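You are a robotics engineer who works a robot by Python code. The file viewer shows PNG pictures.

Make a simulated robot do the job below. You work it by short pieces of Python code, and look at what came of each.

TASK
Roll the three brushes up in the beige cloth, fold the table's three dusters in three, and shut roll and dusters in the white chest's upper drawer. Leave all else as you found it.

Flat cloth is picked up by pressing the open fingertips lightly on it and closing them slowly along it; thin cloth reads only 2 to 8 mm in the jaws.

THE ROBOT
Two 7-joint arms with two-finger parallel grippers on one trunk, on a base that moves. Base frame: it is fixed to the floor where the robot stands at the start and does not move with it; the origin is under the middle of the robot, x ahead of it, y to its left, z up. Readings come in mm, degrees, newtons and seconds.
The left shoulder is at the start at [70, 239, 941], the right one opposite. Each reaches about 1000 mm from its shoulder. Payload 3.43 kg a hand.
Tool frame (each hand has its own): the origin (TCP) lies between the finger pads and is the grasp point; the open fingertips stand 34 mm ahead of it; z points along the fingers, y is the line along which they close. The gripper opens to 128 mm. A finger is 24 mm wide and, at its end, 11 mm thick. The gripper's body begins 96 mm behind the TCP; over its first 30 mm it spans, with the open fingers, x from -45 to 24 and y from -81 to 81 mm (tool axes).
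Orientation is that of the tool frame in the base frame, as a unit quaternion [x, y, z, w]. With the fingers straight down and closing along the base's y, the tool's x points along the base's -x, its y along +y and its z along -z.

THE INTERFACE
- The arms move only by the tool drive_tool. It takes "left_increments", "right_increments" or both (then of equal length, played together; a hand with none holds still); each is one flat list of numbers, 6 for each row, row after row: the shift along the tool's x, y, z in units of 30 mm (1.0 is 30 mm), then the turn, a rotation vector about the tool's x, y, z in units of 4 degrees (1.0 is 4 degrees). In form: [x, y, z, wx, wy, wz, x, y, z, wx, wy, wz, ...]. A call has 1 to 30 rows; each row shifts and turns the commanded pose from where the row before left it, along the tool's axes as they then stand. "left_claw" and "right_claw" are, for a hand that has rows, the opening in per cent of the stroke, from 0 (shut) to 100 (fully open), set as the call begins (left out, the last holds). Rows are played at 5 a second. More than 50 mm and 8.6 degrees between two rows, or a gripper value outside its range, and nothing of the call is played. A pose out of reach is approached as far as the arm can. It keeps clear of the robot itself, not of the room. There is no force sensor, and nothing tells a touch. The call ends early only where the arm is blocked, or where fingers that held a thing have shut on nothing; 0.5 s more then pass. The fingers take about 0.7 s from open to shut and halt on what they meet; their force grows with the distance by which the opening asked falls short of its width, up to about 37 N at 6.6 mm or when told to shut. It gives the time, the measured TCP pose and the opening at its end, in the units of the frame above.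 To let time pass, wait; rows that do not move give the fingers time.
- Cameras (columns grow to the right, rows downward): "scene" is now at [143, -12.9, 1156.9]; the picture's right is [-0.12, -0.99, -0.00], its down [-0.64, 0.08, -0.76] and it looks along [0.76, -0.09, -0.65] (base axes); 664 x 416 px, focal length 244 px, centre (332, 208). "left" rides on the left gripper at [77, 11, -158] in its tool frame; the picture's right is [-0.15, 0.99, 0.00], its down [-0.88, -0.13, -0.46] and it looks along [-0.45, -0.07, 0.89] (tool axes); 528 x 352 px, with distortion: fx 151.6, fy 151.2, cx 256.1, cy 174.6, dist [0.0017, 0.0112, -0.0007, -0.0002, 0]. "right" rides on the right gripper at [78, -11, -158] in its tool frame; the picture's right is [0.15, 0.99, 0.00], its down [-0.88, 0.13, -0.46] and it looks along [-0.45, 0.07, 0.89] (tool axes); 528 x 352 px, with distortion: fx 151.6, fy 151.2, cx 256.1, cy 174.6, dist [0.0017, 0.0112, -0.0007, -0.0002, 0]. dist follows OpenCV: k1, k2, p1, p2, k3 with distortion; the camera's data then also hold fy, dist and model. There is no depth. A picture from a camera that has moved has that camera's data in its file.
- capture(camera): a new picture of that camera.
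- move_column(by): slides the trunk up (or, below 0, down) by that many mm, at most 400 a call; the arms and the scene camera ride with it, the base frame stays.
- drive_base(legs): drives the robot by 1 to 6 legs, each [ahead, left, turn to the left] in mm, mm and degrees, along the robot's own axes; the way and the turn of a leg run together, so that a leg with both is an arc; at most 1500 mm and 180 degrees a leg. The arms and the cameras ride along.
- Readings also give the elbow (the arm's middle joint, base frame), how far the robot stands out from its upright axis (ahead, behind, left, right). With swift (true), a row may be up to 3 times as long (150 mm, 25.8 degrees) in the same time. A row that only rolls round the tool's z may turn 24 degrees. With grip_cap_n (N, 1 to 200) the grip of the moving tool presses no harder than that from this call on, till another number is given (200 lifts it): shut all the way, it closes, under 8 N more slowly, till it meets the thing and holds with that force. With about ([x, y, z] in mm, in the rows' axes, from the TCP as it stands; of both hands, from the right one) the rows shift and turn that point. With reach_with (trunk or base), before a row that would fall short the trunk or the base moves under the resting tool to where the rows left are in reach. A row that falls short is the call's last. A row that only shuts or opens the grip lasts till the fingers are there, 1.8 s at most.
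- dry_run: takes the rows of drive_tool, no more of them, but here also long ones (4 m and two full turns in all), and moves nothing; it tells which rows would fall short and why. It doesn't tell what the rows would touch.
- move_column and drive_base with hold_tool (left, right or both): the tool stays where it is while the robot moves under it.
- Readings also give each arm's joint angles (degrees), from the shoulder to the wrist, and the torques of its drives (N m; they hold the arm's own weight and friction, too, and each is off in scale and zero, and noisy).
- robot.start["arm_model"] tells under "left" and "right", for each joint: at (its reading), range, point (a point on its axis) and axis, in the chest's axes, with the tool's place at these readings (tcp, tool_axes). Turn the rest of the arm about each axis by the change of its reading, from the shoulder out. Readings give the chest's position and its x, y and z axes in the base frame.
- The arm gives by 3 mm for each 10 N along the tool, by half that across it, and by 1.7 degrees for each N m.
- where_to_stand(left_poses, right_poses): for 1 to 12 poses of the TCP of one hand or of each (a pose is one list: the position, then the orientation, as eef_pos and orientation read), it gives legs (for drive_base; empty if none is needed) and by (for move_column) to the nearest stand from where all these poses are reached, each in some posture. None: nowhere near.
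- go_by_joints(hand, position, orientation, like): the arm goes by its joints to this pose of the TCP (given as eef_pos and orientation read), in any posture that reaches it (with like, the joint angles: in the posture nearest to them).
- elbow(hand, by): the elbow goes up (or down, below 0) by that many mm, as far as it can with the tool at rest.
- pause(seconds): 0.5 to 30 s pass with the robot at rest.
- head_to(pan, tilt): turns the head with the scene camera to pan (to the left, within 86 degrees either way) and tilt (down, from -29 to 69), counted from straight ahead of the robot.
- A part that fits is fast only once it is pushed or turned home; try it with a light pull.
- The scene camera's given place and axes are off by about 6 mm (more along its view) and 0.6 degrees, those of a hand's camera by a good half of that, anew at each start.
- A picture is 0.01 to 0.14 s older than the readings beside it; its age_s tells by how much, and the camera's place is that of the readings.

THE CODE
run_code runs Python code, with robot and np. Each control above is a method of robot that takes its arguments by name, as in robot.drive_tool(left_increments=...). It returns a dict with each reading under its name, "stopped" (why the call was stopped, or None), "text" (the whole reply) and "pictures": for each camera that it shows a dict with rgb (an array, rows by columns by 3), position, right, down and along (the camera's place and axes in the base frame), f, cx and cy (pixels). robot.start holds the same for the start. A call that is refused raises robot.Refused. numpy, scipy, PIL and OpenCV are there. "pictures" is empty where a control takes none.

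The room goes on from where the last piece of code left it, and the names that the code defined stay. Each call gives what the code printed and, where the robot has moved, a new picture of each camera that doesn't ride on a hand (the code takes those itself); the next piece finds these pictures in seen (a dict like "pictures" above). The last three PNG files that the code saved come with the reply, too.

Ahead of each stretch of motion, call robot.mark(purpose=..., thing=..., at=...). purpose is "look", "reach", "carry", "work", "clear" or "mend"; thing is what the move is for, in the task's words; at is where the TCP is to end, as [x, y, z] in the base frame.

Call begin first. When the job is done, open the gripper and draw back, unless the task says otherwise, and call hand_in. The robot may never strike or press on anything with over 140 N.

Request:
begin()

```text
The code runs in /workdir/runs/start0.
time: 0.0
left_eef_pos: [521.2, -36.8, 809.0]
left_orientation: [0.0, 1.0, 0.001, 0.0]
left_grip_width: 127.9
left_joint angles: [97.3, 12.2, -82.4, 102.2, 98.8, -97.4, 91.1]
left_joint torques: [27.61, -2.2, 7.8, -1.3, -0.03, 0.35, 0.05]
left_elbow: [492.0, 298.0, 999.0]
right_eef_pos: [461.5, -527.2, 809.7]
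right_orientation: [-0.001, 1.0, 0.0, -0.001]
right_grip_width: 127.9
right_joint angles: [131.3, 80.9, -119.3, 110.8, 99.7, -98.7, 28.9]
right_joint torques: [13.21, -13.94, 7.23, -1.26, -0.1, 0.08, 0.18]
right_elbow: [153.0, -658.0, 992.0]
trunk travel left (down, up): [-421.0, 519.0]
robot x, y, heading: [-0.1, -3.1, -0.1]
stands out: [580.0, 300.0, 360.0, 730.0]
chest position: [3.3, -1.9, 940.4]
chest axes: [[1.0, 0.0, -0.0035], [0.0, 1.0, 0.002], [0.0035, -0.002, 1.0]]
head pan, tilt: [-6.8, 40.0]
at 0 s; pictures: scene
```

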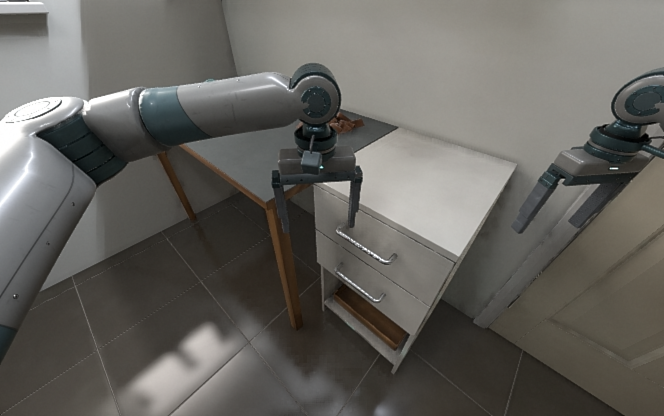

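```python
from PIL import Image
import json
print(robot.start.keys())
print(robot.start['arm_model'])
def save(p,name,s=2):
    im=Image.fromarray(p['rgb']); im=im.resize((im.width*s,im.height*s),Image.LANCZOS); im.save(name)
for c in ['scene','left','right']:
    r=robot.capture(camera=c)
    p=r['pictures'][c]
    print(c,{k:v for k,v in p.items() if k!='rgb'})
    save(p,c+'.png')
print(r['text'])
```

```text
dict_keys(['stopped', 'text', 'time', 'left_eef_pos', 'left_orientation', 'left_grip_width', 'left_joint angles', 'left_joint torques', 'left_elbow', 'right_eef_pos', 'right_orientation', 'right_grip_width', 'right_joint angles', 'right_joint torques', 'right_elbow', 'trunk travel left (down, up)', 'robot x, y, heading', 'stands out', 'chest position', 'chest axes', 'head pan, tilt', 'pictures', 'arm_model'])
{'left': {'at': [97.29, 12.21, -82.39, 102.23, 98.78, -97.4, 91.09], 'range': [[-66.0, 170.0], [-23.0, 147.0], [-147.0, 147.0], [2.0, 144.0], [-164.0, 164.0], [-115.0, 115.0], [-172.0, 172.0]], 'point': [[66.7, 165.2, 0.3], [66.7, 241.3, 0.1], [191.2, 268.6, 16.4], [488.0, 300.5, 59.8], [518.2, 193.8, 79.0], [513.8, -33.2, 108.8], [514.2, -33.2, 53.8]], 'axis': [[0.0, -1.0, 0.002], [-0.1305, 0.002, 0.9914], [-0.969, -0.2118, -0.1271], [0.1571, -0.1315, -0.9788], [0.019, 0.9913, -0.1301], [-0.9998, 0.0183, -0.007], [-0.0069, 0.0015, 1.0]], 'slides': [False, False, False, False, False, False, False], 'tcp': [515.5, -33.5, -127.2], 'tool_axes': [[-1.0, -0.0007, -0.0069], [-0.0007, 1.0, -0.0015], [0.0069, -0.0015, -1.0]]}, 'right': {'at': [131.33, 80.89, -119.26, 110.78, 99.74, -98.71, 28.92], 'range': [[-66.0, 170.0], [-23.0, 147.0], [-147.0, 147.0], [2.0, 144.0], [-164.0, 164.0], [-115.0, 115.0], [-172.0, 172.0]], 'point': [[66.7, -161.4, 0.9], [66.7, -237.5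, 1.1], [81.9, -364.4, 14.8], [149.1, -655.9, 53.6], [256.9, -632.8, 75.8], [454.6, -523.0, 111.0], [454.9, -523.2, 56.0]], 'axis': [[0.0, -1.0, 0.002], [0.6631, -0.0015, -0.7485], [0.1185, -0.9872, 0.107], [-0.2172, 0.0793, 0.9729], [0.8638, 0.4798, 0.1537], [0.4848, -0.8746, 0.0056], [0.0047, -0.0038, -1.0]], 'slides': [False, False, False, False, False, False, False], 'tcp': [455.8, -523.9, -125.0], 'tool_axes': [[-1.0, -0.0014, -0.0047], [-0.0014, 1.0, -0.0038], [0.0047, -0.0038, -1.0]]}}
scene {'position': array([ 143. ,  -12.9, 1156.9]), 'right': array([-0.1179, -0.993 , -0.0016]), 'down': array([-0.6407,  0.0773, -0.7639]), 'along': array([ 0.7587, -0.089 , -0.6453]), 'f': 243.7, 'cx': 332.0, 'cy': 208.0, 'age_s': 0.035}
left {'position': array([444.8, -25.3, 967.8]), 'right': array([0.1458, 0.9893, 0.0028]), 'down': array([ 0.8806, -0.131 ,  0.4555]), 'along': array([ 0.4509, -0.064 , -0.8903]), 'f': 151.6, 'cx': 256.1, 'cy': 174.6, 'fy': 151.2, 'dist': array([ 0.0017,  0.0112, -0.0007, -0.0002,  0.    ]), 'model': 'radial', 'age_s': 0.035}
right {'position': array([ 384.4, -539.1,  968.1]), 'right': array([-0.1476,  0.989 ,  0.001 ]), 'down': array([0.8813, 0.1311, 0.454 ]), 'along': array([ 0.4488,  0.0678, -0.8911]), 'f': 151.6, 'cx': 256.1, 'cy': 174.6, 'fy': 151.2, 'dist': array([ 0.0017,  0.0112, -0.0007, -0.0002,  0.    ]), 'model': 'radial', 'age_s': 0.045}
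taken
at 0 s; pictures: scene.png, left.png, right.png
```

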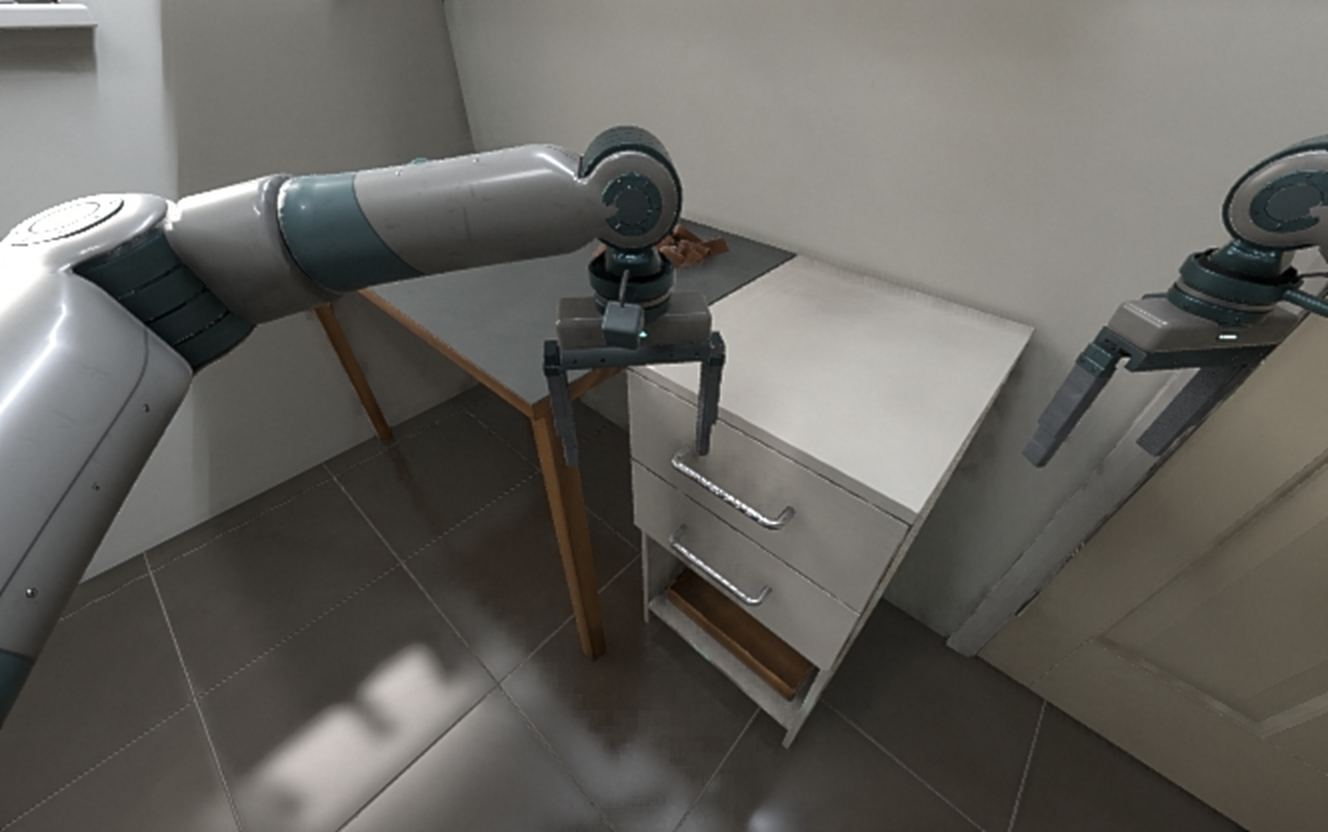

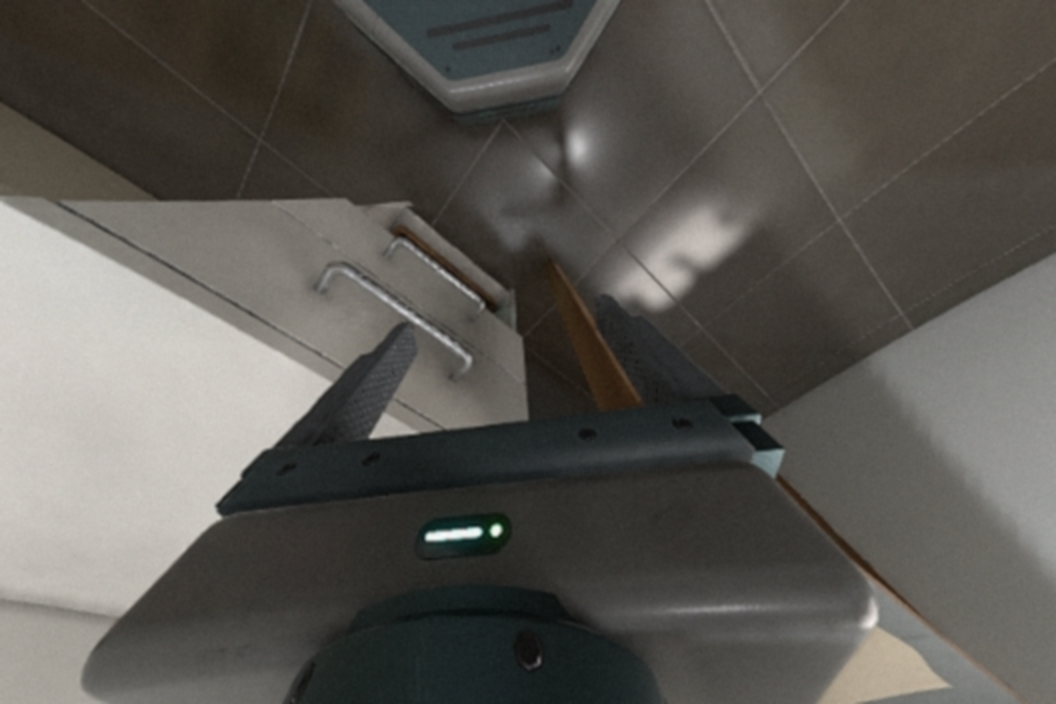

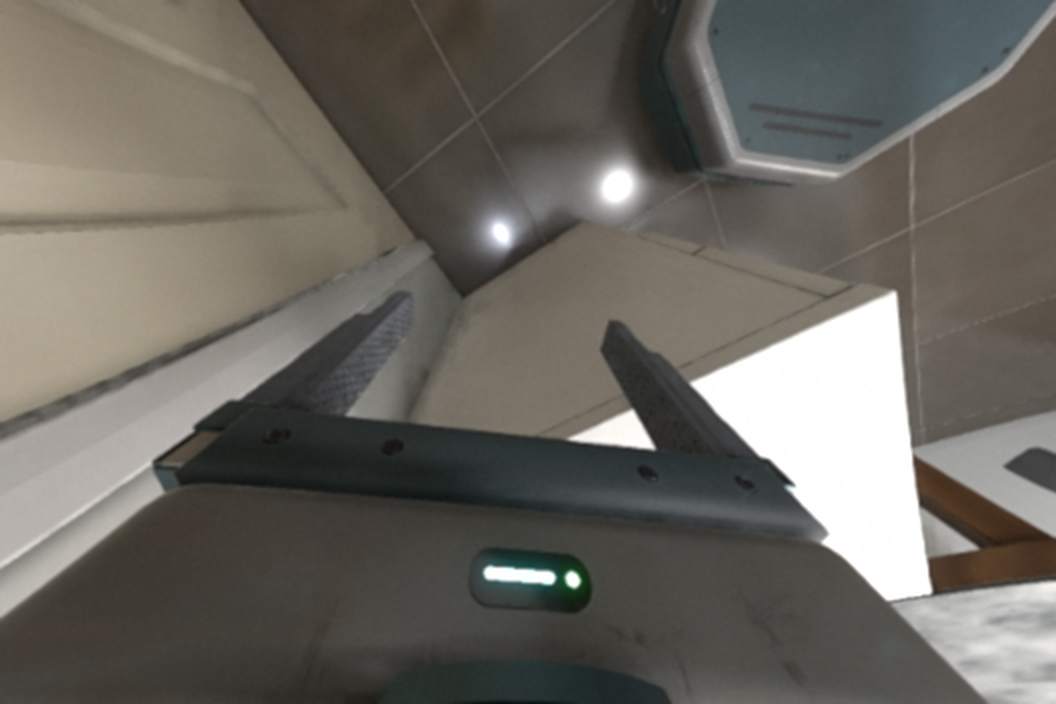

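```python
import cv2
from scipy.spatial.transform import Rotation as Rot
np.set_printoptions(precision=1,suppress=True,linewidth=150)
def ray(p,u,v):
    if 'dist' in p:
        K=np.array([[p['f'],0,p['cx']],[0,p['fy'],p['cy']],[0,0,1]])
        x,y=cv2.undistortPoints(np.array([[[u,v]]],float),K,np.array(p['dist']))[0,0]
    else:
        x=(u-p['cx'])/p['f'];y=(v-p['cy'])/p['f']
    return p['along']+x*p['right']+y*p['down']
def onz(p,u,v,z):
    d=ray(p,u,v);t=(z-p['position'][2])/d[2];return p['position']+t*d
def proj(p,X):
    d=np.array(X,float)-p['position'];x=d@p['right']/(d@p['along']);y=d@p['down']/(d@p['along'])
    if 'dist' in p:
        k1,k2,p1,p2,k3=p['dist'];r2=x*x+y*y;s=1+k1*r2+k2*r2*r2
        x,y=x*s+2*p1*x*y+p2*(r2+2*x*x),y*s+p1*(r2+2*y*y)+2*p2*x*y
        return np.array([p['cx']+p['f']*x,p['cy']+p['fy']*y])
    return np.array([p['cx']+p['f']*x,p['cy']+p['f']*y])
def tri(obs):
    A=np.zeros((3,3));b=np.zeros(3)
    for p,u,v in obs:
        d=ray(p,u,v);d/=np.linalg.norm(d);M=np.eye(3)-np.outer(d,d);A+=M;b+=M@p['position']
    X=np.linalg.solve(A,b)
    return X,[proj(p,X)-np.array([u,v]) for p,u,v in obs]
P0={c:robot.capture(camera=c)['pictures'][c] for c in ['scene','left','right']}
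s=P0['scene']
for n,(u,v) in dict(leg=(595,659),chestFR=(787,747),chestFL=(647,622),farleg=(385,443),wallcorner=(480,385),doorfoot=(948,645),wallL=(90,580)).items():
    print(n,onz(s,u/2,v/2,0))
for z in [650,700,720,750]:
    print(z,[onz(s,u/2,v/2,z) for u,v in [(533,404),(918,513),(1033,327),(797,254),(360,288)]])
print(tri([(s,918/2,513/2),(P0['right'],895/2,291/2)]))
print(tri([(s,680/2,457/2),(P0['left'],470/2,358/2)]))
print(tri([(s,775/2,525/2),(P0['left'],335/2,266/2)]))
```

```text
leg [657.2  88.7   0. ]
chestFR [ 434.9 -298.1    0. ]
chestFL [731.  -38.8   0. ]
farleg [1475.1  802.     0. ]
wallcorner [1780.9  532.4    0. ]
doorfoot [ 590.7 -739.5    0. ]
wallL [1019.2 1408.7    0. ]
650 [array([795.7, 129.6, 650. ]), array([ 504.8, -388.3,  650. ]), array([ 929.2, -867.6,  650. ]), array([1358.4, -511.8,  650. ]), array([1286. ,  569.8,  650. ])]
700 [array([731.3, 115.5, 700. ]), array([ 469.1, -351.3,  700. ]), array([ 851.7, -783.3,  700. ]), array([1238.5, -462.6,  700. ]), array([1173.3,  512.3,  700. ])]
720 [array([705.6, 109.9, 720. ]), array([ 454.9, -336.5,  720. ]), array([ 820.7, -749.6,  720. ]), array([1190.5, -442.9,  720. ]), array([1128.2,  489.3,  720. ])]
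750 [array([667. , 101.5, 750. ]), array([ 433.5, -314.2,  750. ]), array([ 774.1, -699. ,  750. ]), array([1118.6, -413.4,  750. ]), array([1060.5,  454.9,  750. ])]
(array([ 408. , -292.3,  779.3]), [array([1.1, 1.9]), array([0.2, 3. ])])
(array([572.9, -83.3, 721.5]), [array([-0.1,  0. ]), array([-0.1,  0. ])])
(array([ 477.1, -183.8,  696. ]), [array([ 0.9, -0.8]), array([ 1.4, -0.9])])
at 0 s; pictures: none, as the robot has not moved
```

```python
robot.mark(purpose="look",thing="floor in front of the table",at=[521,-37,809])
r=robot.head_to(pan=65,tilt=35)
print(r['text'])
p=robot.capture(camera='scene')['pictures']['scene'];P1=p
save(p,'a.png')
```

```text
time: 1.8
left_eef_pos: [521.2, -36.5, 809.1]
left_orientation: [0.0, 1.0, 0.002, -0.001]
left_grip_width: 127.9
left_joint angles: [97.3, 12.2, -82.4, 102.2, 98.8, -97.5, 91.0]
left_joint torques: [26.63, -2.23, 8.02, -1.61, 0.08, 0.31, -0.12]
left_elbow: [492.0, 298.0, 999.0]
right_eef_pos: [461.6, -526.9, 809.3]
right_orientation: [-0.001, 1.0, 0.001, -0.002]
right_grip_width: 127.9
right_joint angles: [131.3, 80.9, -119.3, 110.8, 99.8, -98.7, 28.9]
right_joint torques: [13.51, -13.66, 7.21, -1.24, -0.1, 0.09, 0.21]
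right_elbow: [153.0, -658.0, 992.0]
trunk travel left (down, up): [-421.0, 519.0]
robot x, y, heading: [-0.1, -3.1, -0.1]
stands out: [580.0, 300.0, 360.0, 730.0]
chest position: [3.3, -1.9, 940.4]
chest axes: [[1.0, 0.0, -0.0035], [0.0, 1.0, 0.002], [0.0035, -0.002, 1.0]]
head pan, tilt: [65.0, 35.1]
at 2 s; pictures: scene, a.png
```

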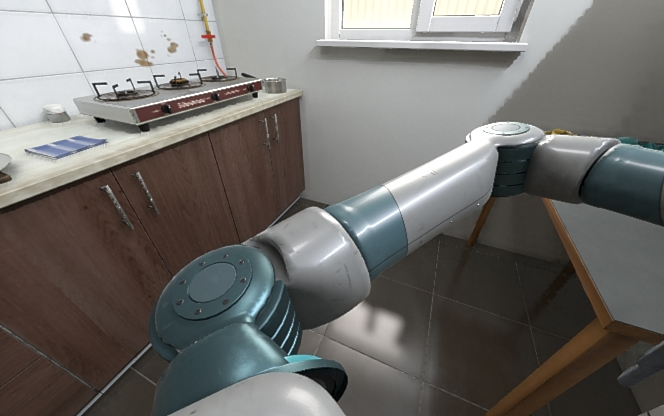

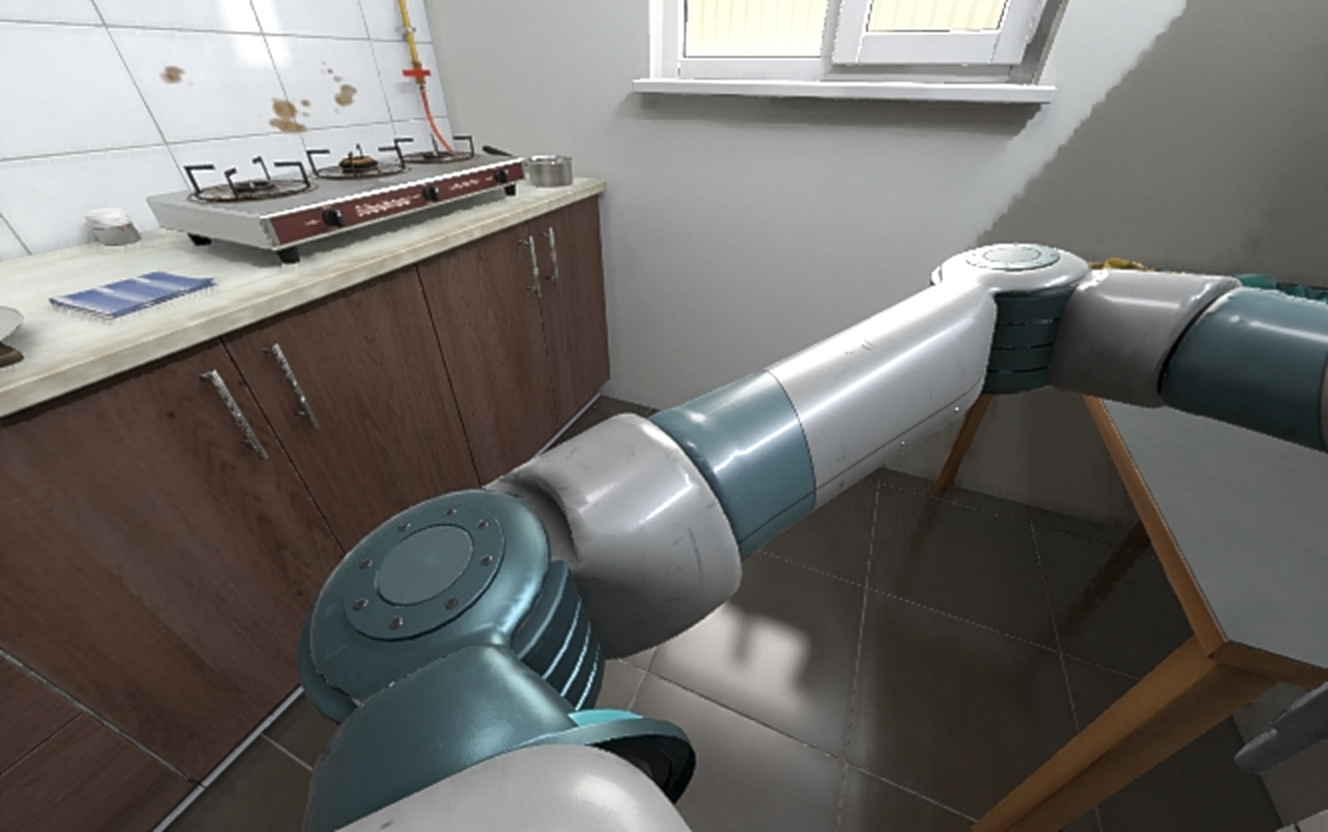

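```python
TH=np.radians(-48.8)
def ab(X,th=None):
    th=TH if th is None else th
    c,s_=np.cos(th),np.sin(th);return np.array([c*X[0]+s_*X[1],-s_*X[0]+c*X[1],X[2]])
for n,(u,v) in dict(k1=(165,825),k2=(290,705),k3=(600,397),w=(880,468),leg=(938,490)).items():
    print(n,ab(onz(P1,u/2,v/2,0)))
for z in [850,900]:print(ab(onz(P1,0,400/2,z)),ab(onz(P1,604/2,183/2,z)))
X,e=tri([(P0['scene'],533/2,404/2),(P1,1226/2,641/2)]);print(X,ab(X),e)
for z in [750]:
    print([ab(onz(P1,u/2,v/2,z)) for u,v in [(1226,641),(1098,398),(1328,668)]])
    print([ab(onz(P0['scene'],u/2,v/2,z)) for u,v in [(533,404),(360,288),(797,254)]])
```

```text
k1 [-998.4   24.8    0. ]
k2 [-991.3  263.1    0. ]
k3 [-993. 1663.   -0.]
w [ 170.6 1653.6    0. ]
leg [ 359.6 1612.3    0. ]
[-922.3  249.3  850. ] [-958.4 1765.6  850. ]
[-775.9  229.5  900. ] [-806.3 1505.1  900. ]
[609.3  89.1 786.4] [334.3 517.1 786.4] [array([0.5, 2.7]), array([ 2.8, -3.1])]
[array([359. , 545.1, 750. ]), array([358.8, 978.4, 750. ]), array([427. , 548.6, 750. ])]
[array([363. , 568.7, 750. ]), array([ 356.3, 1097.6,  750. ]), array([1047.9,  569.4,  750. ])]
at 2 s; pictures: none, as the robot has not moved
```

```python
robot.mark(purpose="reach",thing="table with cloth and dusters",at=[521,-37,1079])
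r=robot.move_column(by=270)
r=robot.head_to(pan=12,tilt=42)
print(r['text'])
p=robot.capture(camera='scene')['pictures']['scene'];P2=p
save(p,'a.png')
```

```text
time: 7.5
left_eef_pos: [521.4, -36.8, 1078.6]
left_orientation: [0.0, 1.0, 0.002, -0.001]
left_grip_width: 127.9
left_joint angles: [97.4, 12.3, -82.4, 102.3, 99.0, -97.5, 91.2]
left_joint torques: [27.36, -1.94, 8.39, -1.54, -0.12, 0.28, 0.03]
left_elbow: [491.0, 299.0, 1268.0]
right_eef_pos: [461.7, -527.6, 1079.6]
right_orientation: [-0.001, 1.0, 0.001, -0.002]
right_grip_width: 127.9
right_joint angles: [132.9, 80.8, -120.9, 110.8, 100.1, -98.6, 28.9]
right_joint torques: [13.59, -14.49, 7.22, -1.38, -0.09, 0.09, 0.15]
right_elbow: [152.0, -658.0, 1263.0]
trunk travel left (down, up): [-691.0, 249.0]
robot x, y, heading: [-0.1, -3.1, -0.1]
stands out: [590.0, 300.0, 360.0, 740.0]
chest position: [4.3, -2.5, 1209.0]
chest axes: [[1.0, 0.0, -0.0036], [0.0, 1.0, 0.002], [0.0036, -0.002, 1.0]]
head pan, tilt: [12.1, 42.0]
at 8 s; pictures: scene, a.png
```

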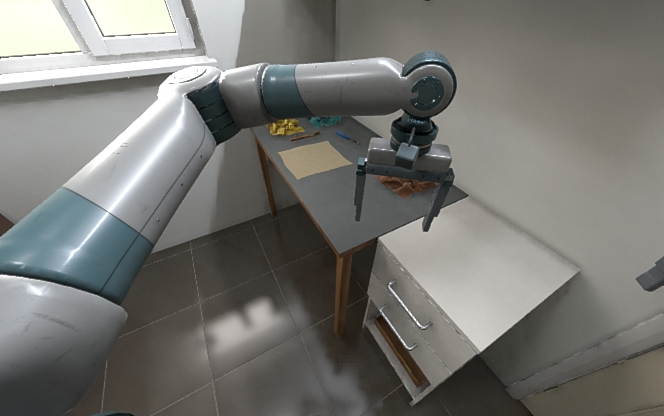

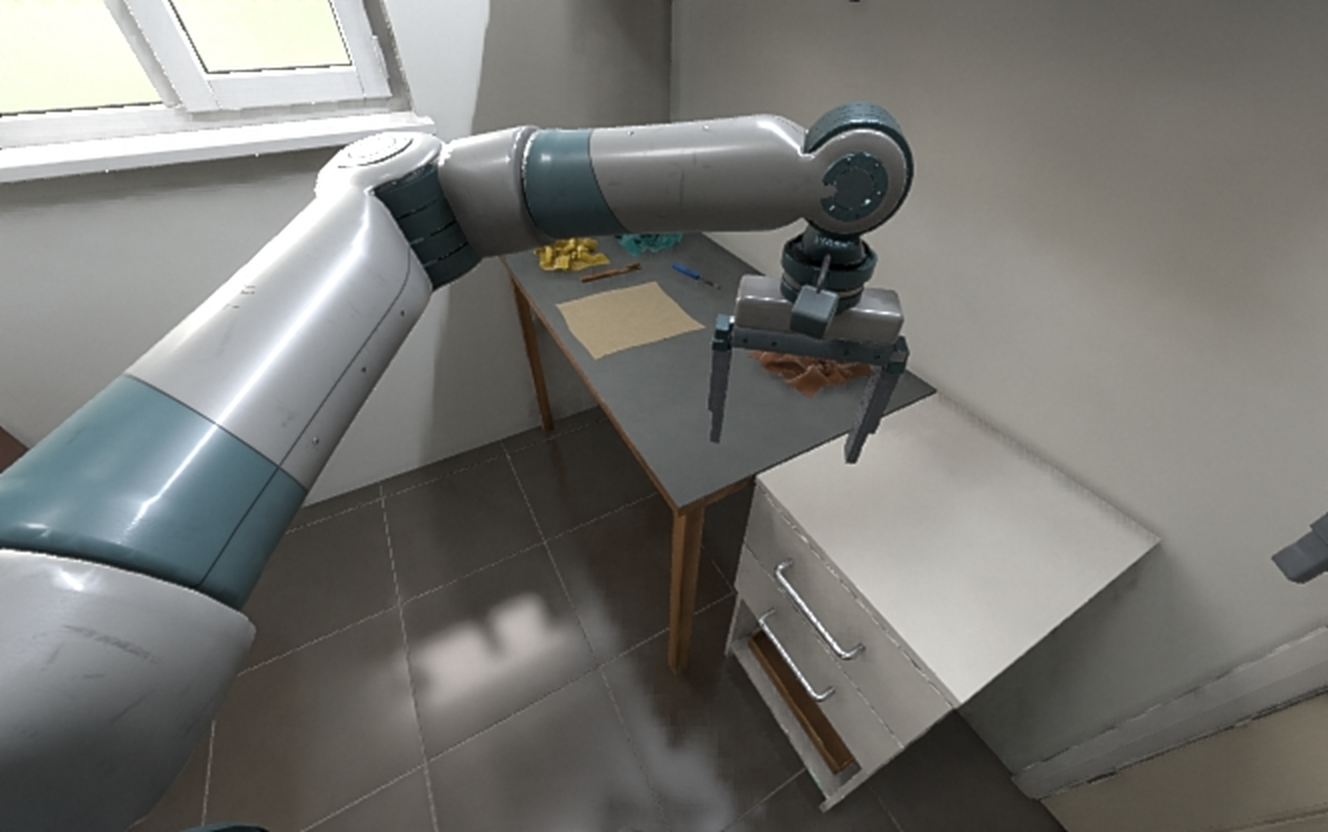

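```python
def crop(p,box,name,s=5):
    im=Image.fromarray(p['rgb']).crop(box);im=im.resize((im.width*s,im.height*s),Image.BICUBIC);im.save(name)
s=P0['scene']
for n,a,b in [('tableFR',(533,404),(680,508)),('tableBR',(797,254),(937,391)),('chestFR',(918,513),(962,703)),('chestBR',(1033,327),(1161,541)),('hL',(680,457),(780,566)),('hR',(775,525),(845,655))]:
    X,e=tri([(s,a[0]/2,a[1]/2),(P2,b[0]/2,b[1]/2)]);print(n,X,ab(X),e)
for n,(u,v) in dict(c1=(555,305),c2=(655,281),c3=(705,327),c4=(595,359),y=(570,258),t=(650,240),o=(810,372),b1=(582,281),b1e=(640,266),b2=(673,266),b2e=(720,289),tFL=(502,258),tBL=(700,232),tFR=(680,508),tBR=(937,391)).items():
    print(n,ab(onz(P2,u/2,v/2,785)))
crop(P2,(240,100,480,220),'a.png')
```

```text
tableFR [612.8  91.  791.7] [335.2 521.  791.7] [array([-0.5,  0.2]), array([ 0.4, -0.1])]
tableBR [ 995.6 -361.   801.4] [927.4 511.3 801.4] [array([-0.5, -0. ]), array([0.5, 0.1])]
chestFR [ 404.5 -282.5  791.6] [479.  118.3 791.6] [array([-0.7, -0.3]), array([0.5, 0.5])]
chestBR [ 693.6 -612.5  801.6] [917.7 118.4 801.6] [array([0.3, 0.1]), array([-0.3, -0.2])]
hL [608.1 -85.3 686.1] [464.7 401.3 686.1] [array([-1.5,  0.1]), array([1.2, 0.3])]
hR [ 477.  -179.3  694.5] [449.2 240.8 694.5] [array([-1. , -0.2]), array([0.8, 0.4])]
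c1 [ 383.1 1245.2  785. ]
c2 [ 673.2 1235.2  785. ]
c3 [665.4 964.1 785. ]
c4 [379.1 972.1 785. ]
y [ 519.6 1493.3  785. ]
t [ 793.9 1493.2  785. ]
o [765.  700.4 785. ]
b1 [ 494.9 1335.7  785. ]
b1e [ 679.6 1340.2  785. ]
b2 [ 764.3 1292.5  785. ]
b2e [ 805.5 1106.9  785. ]
tFL [ 339.6 1594.8  785. ]
tBL [ 969.7 1469.5  785. ]
tFR [336.7 525.7 785. ]
tBR [948.7 523.2 785. ]
at 8 s; pictures: a.png
```

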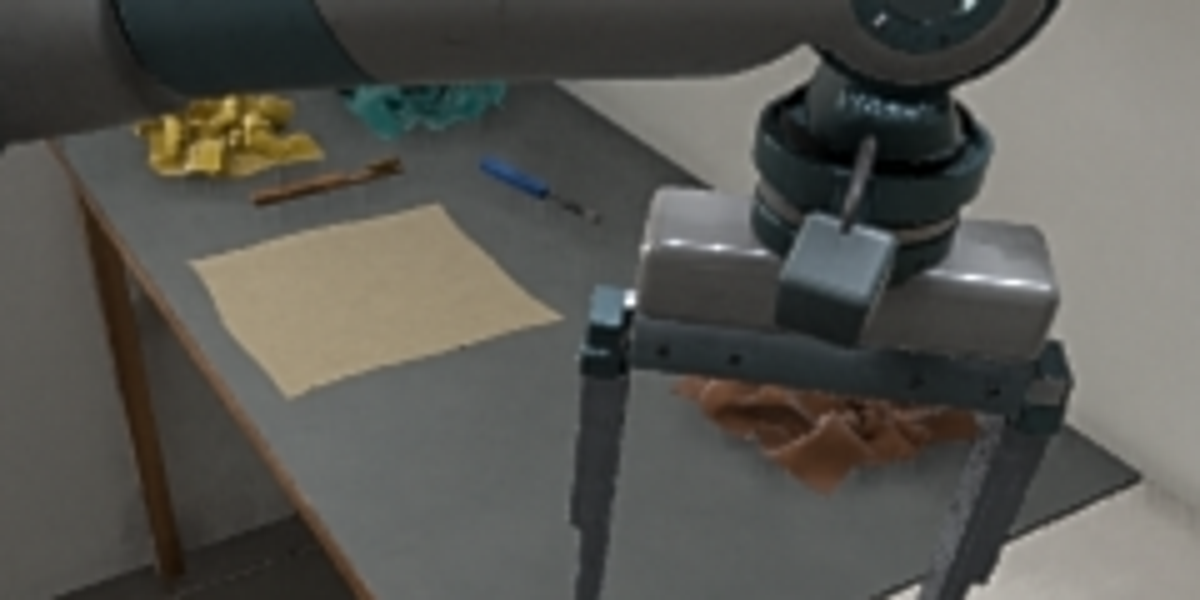

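```python
def leg(p0,p1):
    # p=(x,y,heading deg); constant twist that takes p0 to p1
    h=np.radians(p0[2]);d=np.array(p1[:2])-np.array(p0[:2])
    d=np.array([np.cos(h)*d[0]+np.sin(h)*d[1],-np.sin(h)*d[0]+np.cos(h)*d[1]])
    t=np.radians(p1[2]-p0[2])
    if abs(t)>1e-6:
        V=np.array([[np.sin(t),-(1-np.cos(t))],[1-np.cos(t),np.sin(t)]])/t
        d=np.linalg.solve(V,d)
    return [float(d[0]),float(d[1]),float(np.degrees(t))]
def ba(X):
    c,s_=np.cos(TH),np.sin(TH);return np.array([c*X[0]-s_*X[1],s_*X[0]+c*X[1],X[2]])
TH=np.radians(-49.2)
w0=(0,-3,0);w1=(*ba([-110,560,0])[:2],-49.2);w2=(*ba([10,1070,0])[:2],-49.2)
print(leg(w0,w1),leg(w1,w2))
robot.mark(purpose="reach",thing="beige cloth and brushes",at=list(ba([531,1033,1079])))
r=robot.drive_base(legs=[leg(w0,w1),leg(w1,w2)])
print(r['text']);print(w2)
r=robot.head_to(pan=0,tilt=52)
p=robot.capture(camera='scene')['pictures']['scene'];P3=p
save(p,'a.png')
```

```text
[135.9922746704336, 575.2009508702006, -49.2] [120.00000000000003, 510.0, 0.0]
time: 14.0
left_eef_pos: [1127.1, 276.2, 1078.9]
left_orientation: [0.415, 0.91, 0.002, 0.0]
left_grip_width: 127.9
left_joint angles: [97.4, 12.3, -82.3, 102.3, 99.0, -97.5, 91.1]
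left_joint torques: [27.15, -2.58, 7.92, -1.99, 0.0, 0.27, 0.01]
left_elbow: [1360.0, 518.0, 1269.0]
right_eef_pos: [717.0, 0.2, 1080.1]
right_orientation: [0.415, 0.91, 0.001, -0.002]
right_grip_width: 127.9
right_joint angles: [132.9, 80.8, -120.9, 110.8, 100.1, -98.6, 28.9]
right_joint torques: [13.51, -13.41, 7.14, -1.63, -0.17, 0.01, 0.14]
right_elbow: [415.0, 149.0, 1263.0]
trunk travel left (down, up): [-690.0, 250.0]
robot x, y, heading: [810.8, 694.9, -49.1]
stands out: [590.0, 300.0, 360.0, 730.0]
chest position: [814.3, 689.7, 1209.0]
chest axes: [[0.6547, -0.7559, -0.0036], [0.7559, 0.6547, 0.0015], [0.0012, -0.0038, 1.0]]
head pan, tilt: [12.1, 42.0]
(np.float64(816.5189155872805), np.float64(691.5900957128952), -49.2)
at 15 s; pictures: scene, a.png
```

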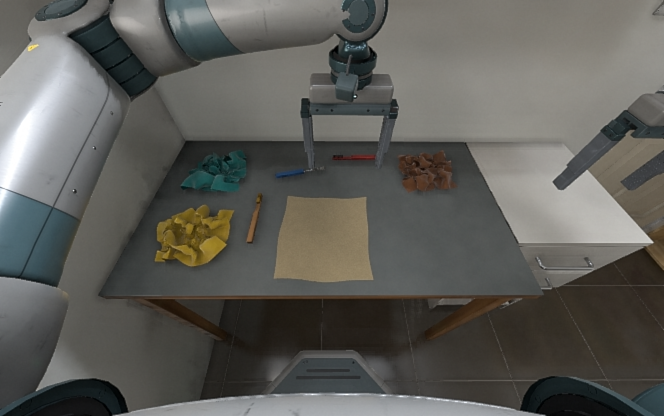

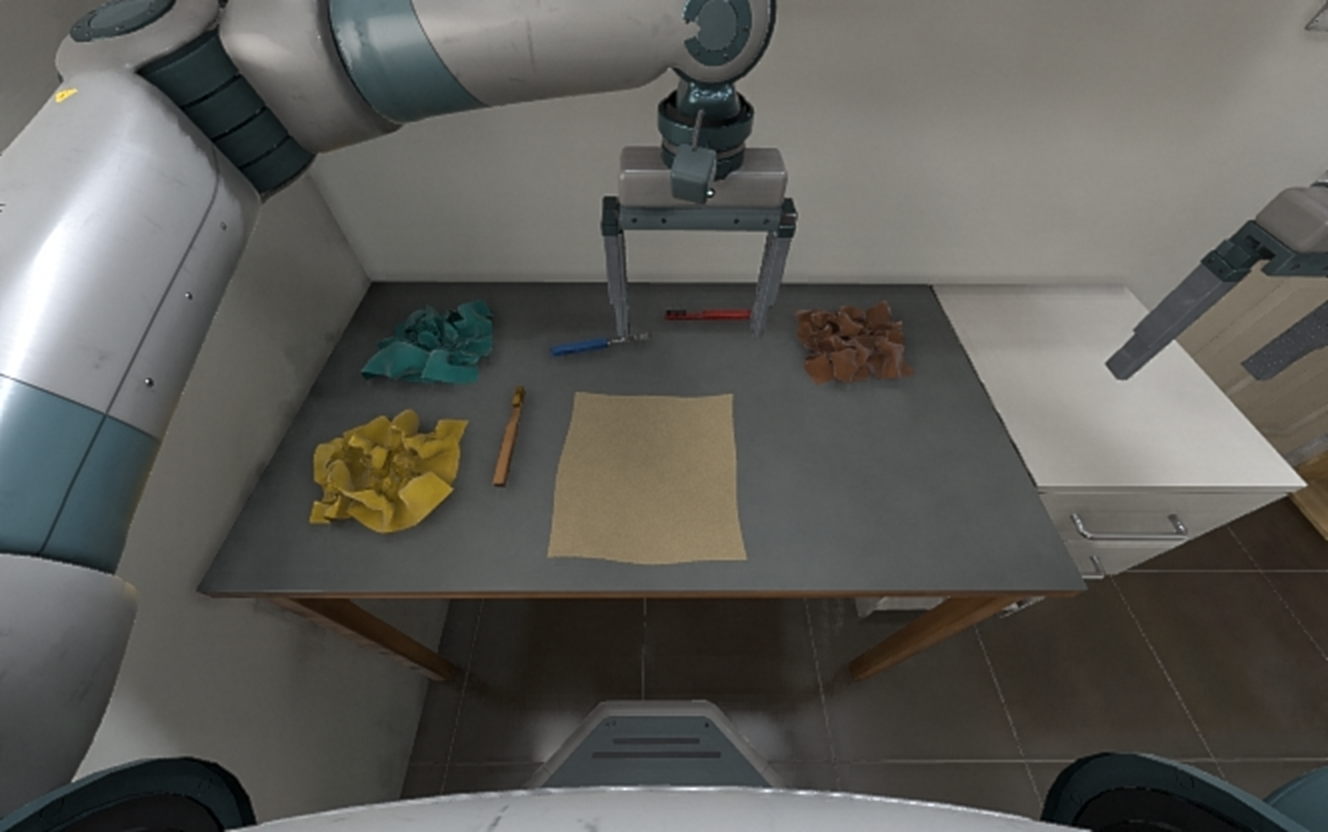

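```python
RW=Rot.from_euler('z',TH);OW=ba([0,1070,0])
def toW(X):return RW.inv().apply(np.array(X,float)-OW)
def toB(X):return RW.apply(np.array(X,float))+OW
def picW(p):
    q=dict(p);q['position']=toW(p['position'])
    for k in['right','down','along']:q[k]=RW.inv().apply(p[k])
    return q
ST={}
def upd(r):
    global ST
    if 'left_eef_pos' in r:ST=r
    return r
def cap(c,n=1):
    ims=[]
    for i in range(n):
        r=robot.capture(camera=c);p=r['pictures'][c];ims.append(p['rgb'].astype(np.float32))
    q=picW(p);q['rgb']=np.clip(np.mean(ims,0)+.5,0,255).astype(np.uint8);return q
upd(r)
def pose(h):
    return toW(ST[h+'_eef_pos']),RW.inv()*Rot.from_quat(ST[h+'_orientation'])
def topview(p,x0,x1,y0,y1,z,s=2.0,name=None,grid=50,gain=1.0):
    # picture: up=+x, left=+y ; s px per mm
    W=int((y1-y0)*s);H=int((x1-x0)*s)
    ys=y1-(np.arange(W)+.5)/s;xs=x1-(np.arange(H)+.5)/s
    Y,X=np.meshgrid(ys,xs);D=np.stack([X,Y,np.full_like(X,z)],-1)-p['position']
    zz=D@p['along'];x=D@p['right']/zz;y=D@p['down']/zz
    if 'dist' in p:
        k1,k2,p1,p2,k3=p['dist'];r2=x*x+y*y;k=1+k1*r2+k2*r2*r2
        x,y=x*k+2*p1*x*y+p2*(r2+2*x*x),y*k+p1*(r2+2*y*y)+2*p2*x*y
    u=p['cx']+p['f']*x;v=p['cy']+p.get('fy',p['f'])*y
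    u[zz<=0]=-10
    im=cv2.remap(p['rgb'],(u-PO).astype(np.float32),(v-PO).astype(np.float32),cv2.INTER_CUBIC)
    im=np.clip(im.astype(float)*gain,0,255).astype(np.uint8);raw=im.copy()
    if grid:
        ov=im.copy()
        for g in range(int(np.ceil(x0/grid))*grid,int(x1)+1,grid):
            v_=int((x1-g)*s);cv2.line(ov,(0,v_),(W,v_),(255,255,255),1)
        for g in range(int(np.ceil(y0/grid))*grid,int(y1)+1,grid):
            u_=int((y1-g)*s);cv2.line(ov,(u_,0),(u_,H),(255,255,255),1)
        im=cv2.addWeighted(ov,.22,im,.78,0)
        for g in range(int(np.ceil(x0/grid))*grid,int(x1)+1,grid):cv2.putText(im,str(g),(2,int((x1-g)*s)-2),0,.45,(255,255,255),1)
        for g in range(int(np.ceil(y0/grid))*grid,int(y1)+1,grid):cv2.putText(im,str(g),(int((y1-g)*s)+2,12),0,.45,(255,255,255),1)
    if name:Image.fromarray(im).save(name)
    return raw
PO=0.5
S=cap('scene',6);L=cap('left',4);R=cap('right',4)
print(S['position'],S['along'],pose('left')[0],pose('right')[0])
P2w=picW(P2);P0w=picW(P0['scene'])
for n,a,b in [('tFR',(680,508),(1087,589)),('tBR',(937,391),(932,285)),('c1',(555,305),(548,557)),('c2',(655,281),(576,392)),('c3',(705,327),(733,394)),('c4',(595,359),(747,560)),('chFR',(962,703),(1307,486))]:
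    print(n,tri([(P2w,a[0]/2,a[1]/2),(S,b[0]/2,b[1]/2)]))
topview(S,300,960,-600,600,795,1.2,'a.png',gain=1.4)
save(L,'b.png')
crop(S,(140,130,470,300),'c.png',4)
```

```text
[ 139.4   -3.8 1407.8] [ 0.6  0.  -0.8] [ 527.2  -37.2 1079. ] [ 468.  -528.  1079.8]
tFR (array([ 340. , -539. ,  781.9]), [array([ 1.4, -0.9]), array([0.5, 2.2])])
tBR (array([ 945.4, -541.4,  790.5]), [array([ 0.8, -0.9]), array([-0.2,  1.2])])
c1 (array([372.1, 145.3, 805.5]), [array([ 1.1, -0.7]), array([-0.3,  2.7])])
c2 (array([652.3, 140.3, 804.3]), [array([ 0.5, -0.6]), array([-0. ,  1.2])])
c3 (array([ 652.6, -115.2,  798.1]), [array([ 0.6, -0.7]), array([-0. ,  1.3])])
c4 (array([ 372.5, -109.1,  797.1]), [array([ 1. , -0.7]), array([0. , 2.1])])
chFR (array([ 493.5, -947.1,  774.9]), [array([ 1.4, -1.1]), array([0.1, 1.4])])
at 15 s; pictures: a.png, b.png, c.png
```

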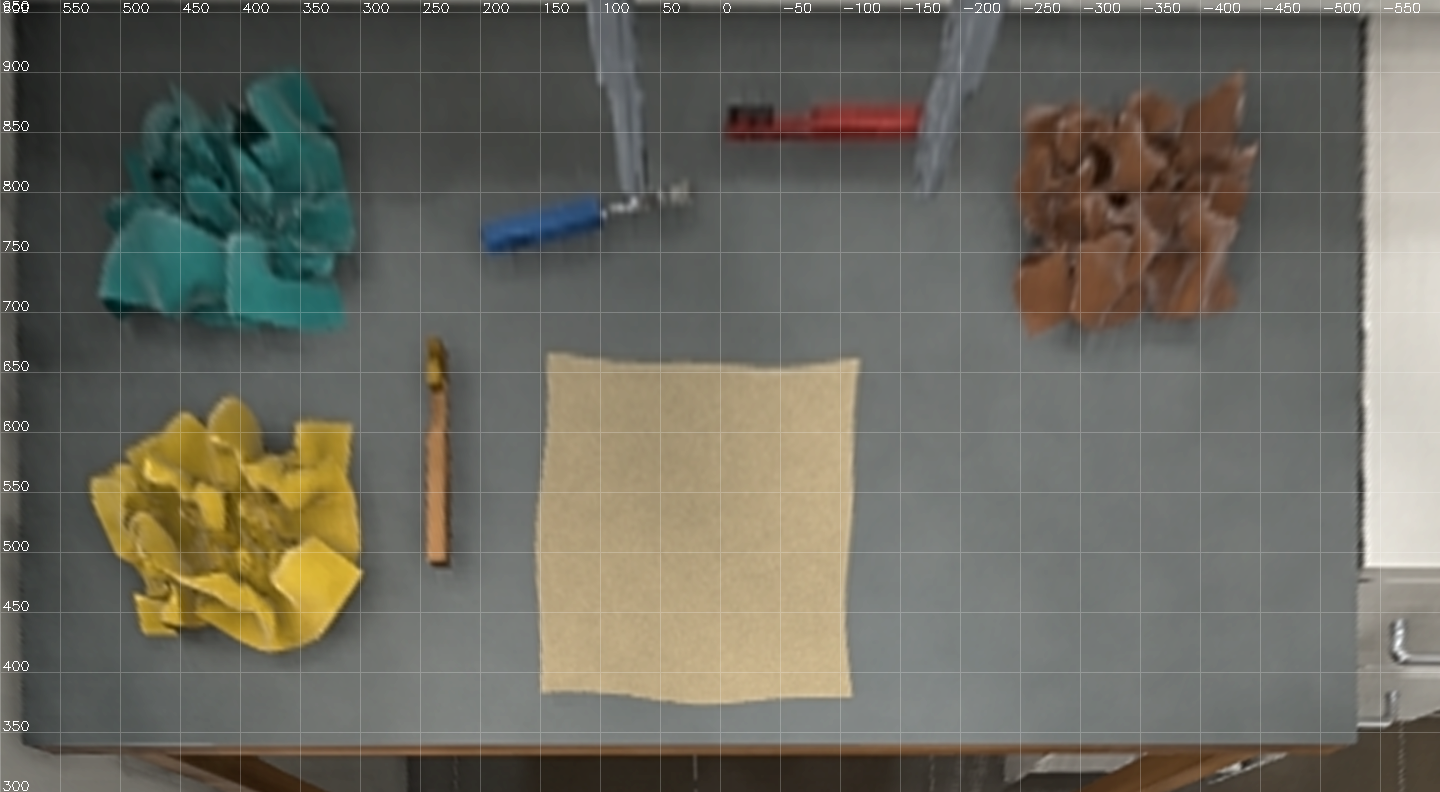

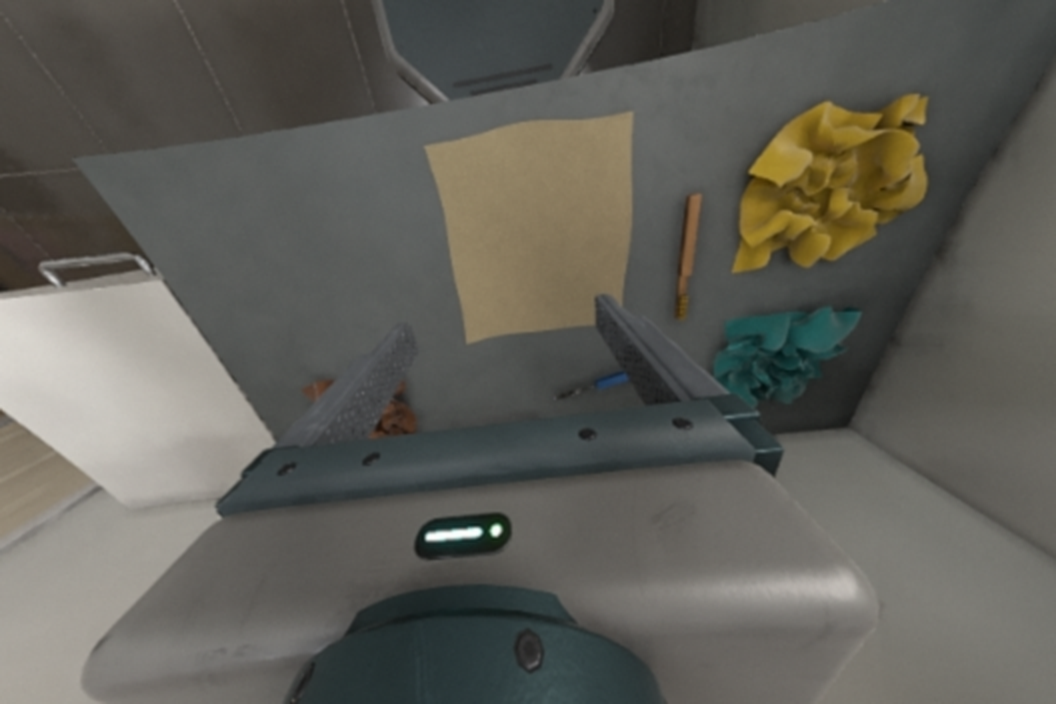

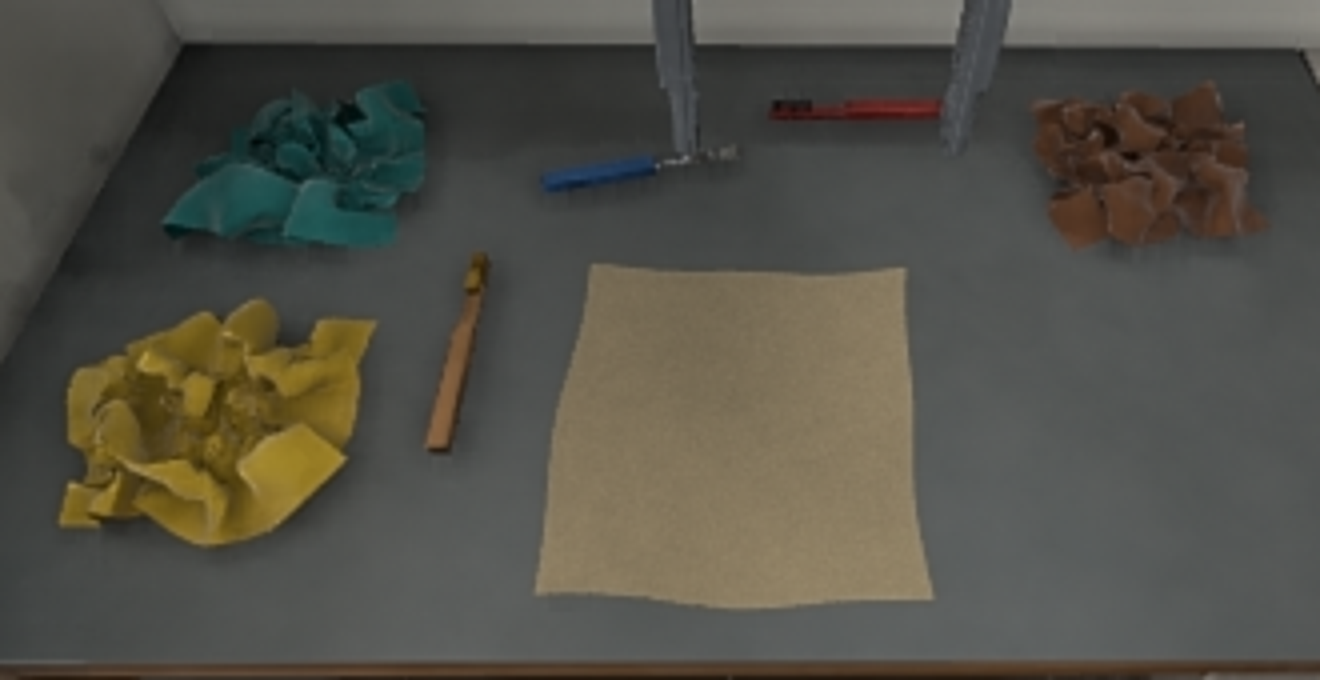

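```python
for n,a,b in [('c1',(548,557),(633,112)),('c3',(733,394),(467,344)),('c4',(747,560),(424,146)),('tFR',(1087,589),(74,158)),('tBL',(371,282),(850,428)),('br',(499,486),(695,194))]:
    print(n,tri([(S,a[0]/2,a[1]/2),(L,b[0]/2,b[1]/2)]))
topview(L,300,960,-600,600,795,1.2,'a.png',gain=1.2)
save(R,'b.png')
topview(R,300,960,-600,600,795,1.2,'c.png',gain=1.2)
```

```text
c1 (array([386.2, 142.4, 780.9]), [array([3.4, 1. ]), array([ 4. , -0.2])])
c3 (array([ 641.1, -116.7,  820.2]), [array([ 1.5, -0.4]), array([ 1.5, -0.5])])
c4 (array([ 382.2, -117.2,  789.2]), [array([ 2.3, -0.4]), array([ 2.4, -0.6])])
tFR (array([ 345.1, -538.8,  786.6]), [array([ 0.6, -0.4]), array([ 0.9, -0.2])])
tBL (array([994.1, 615.4, 753.3]), [array([2. , 3.2]), array([3.9, 3. ])])
br (array([488.6, 227. , 785.7]), [array([3.2, 1.6]), array([4.2, 0.5])])
at 15 s; pictures: a.png, b.png, c.png
```

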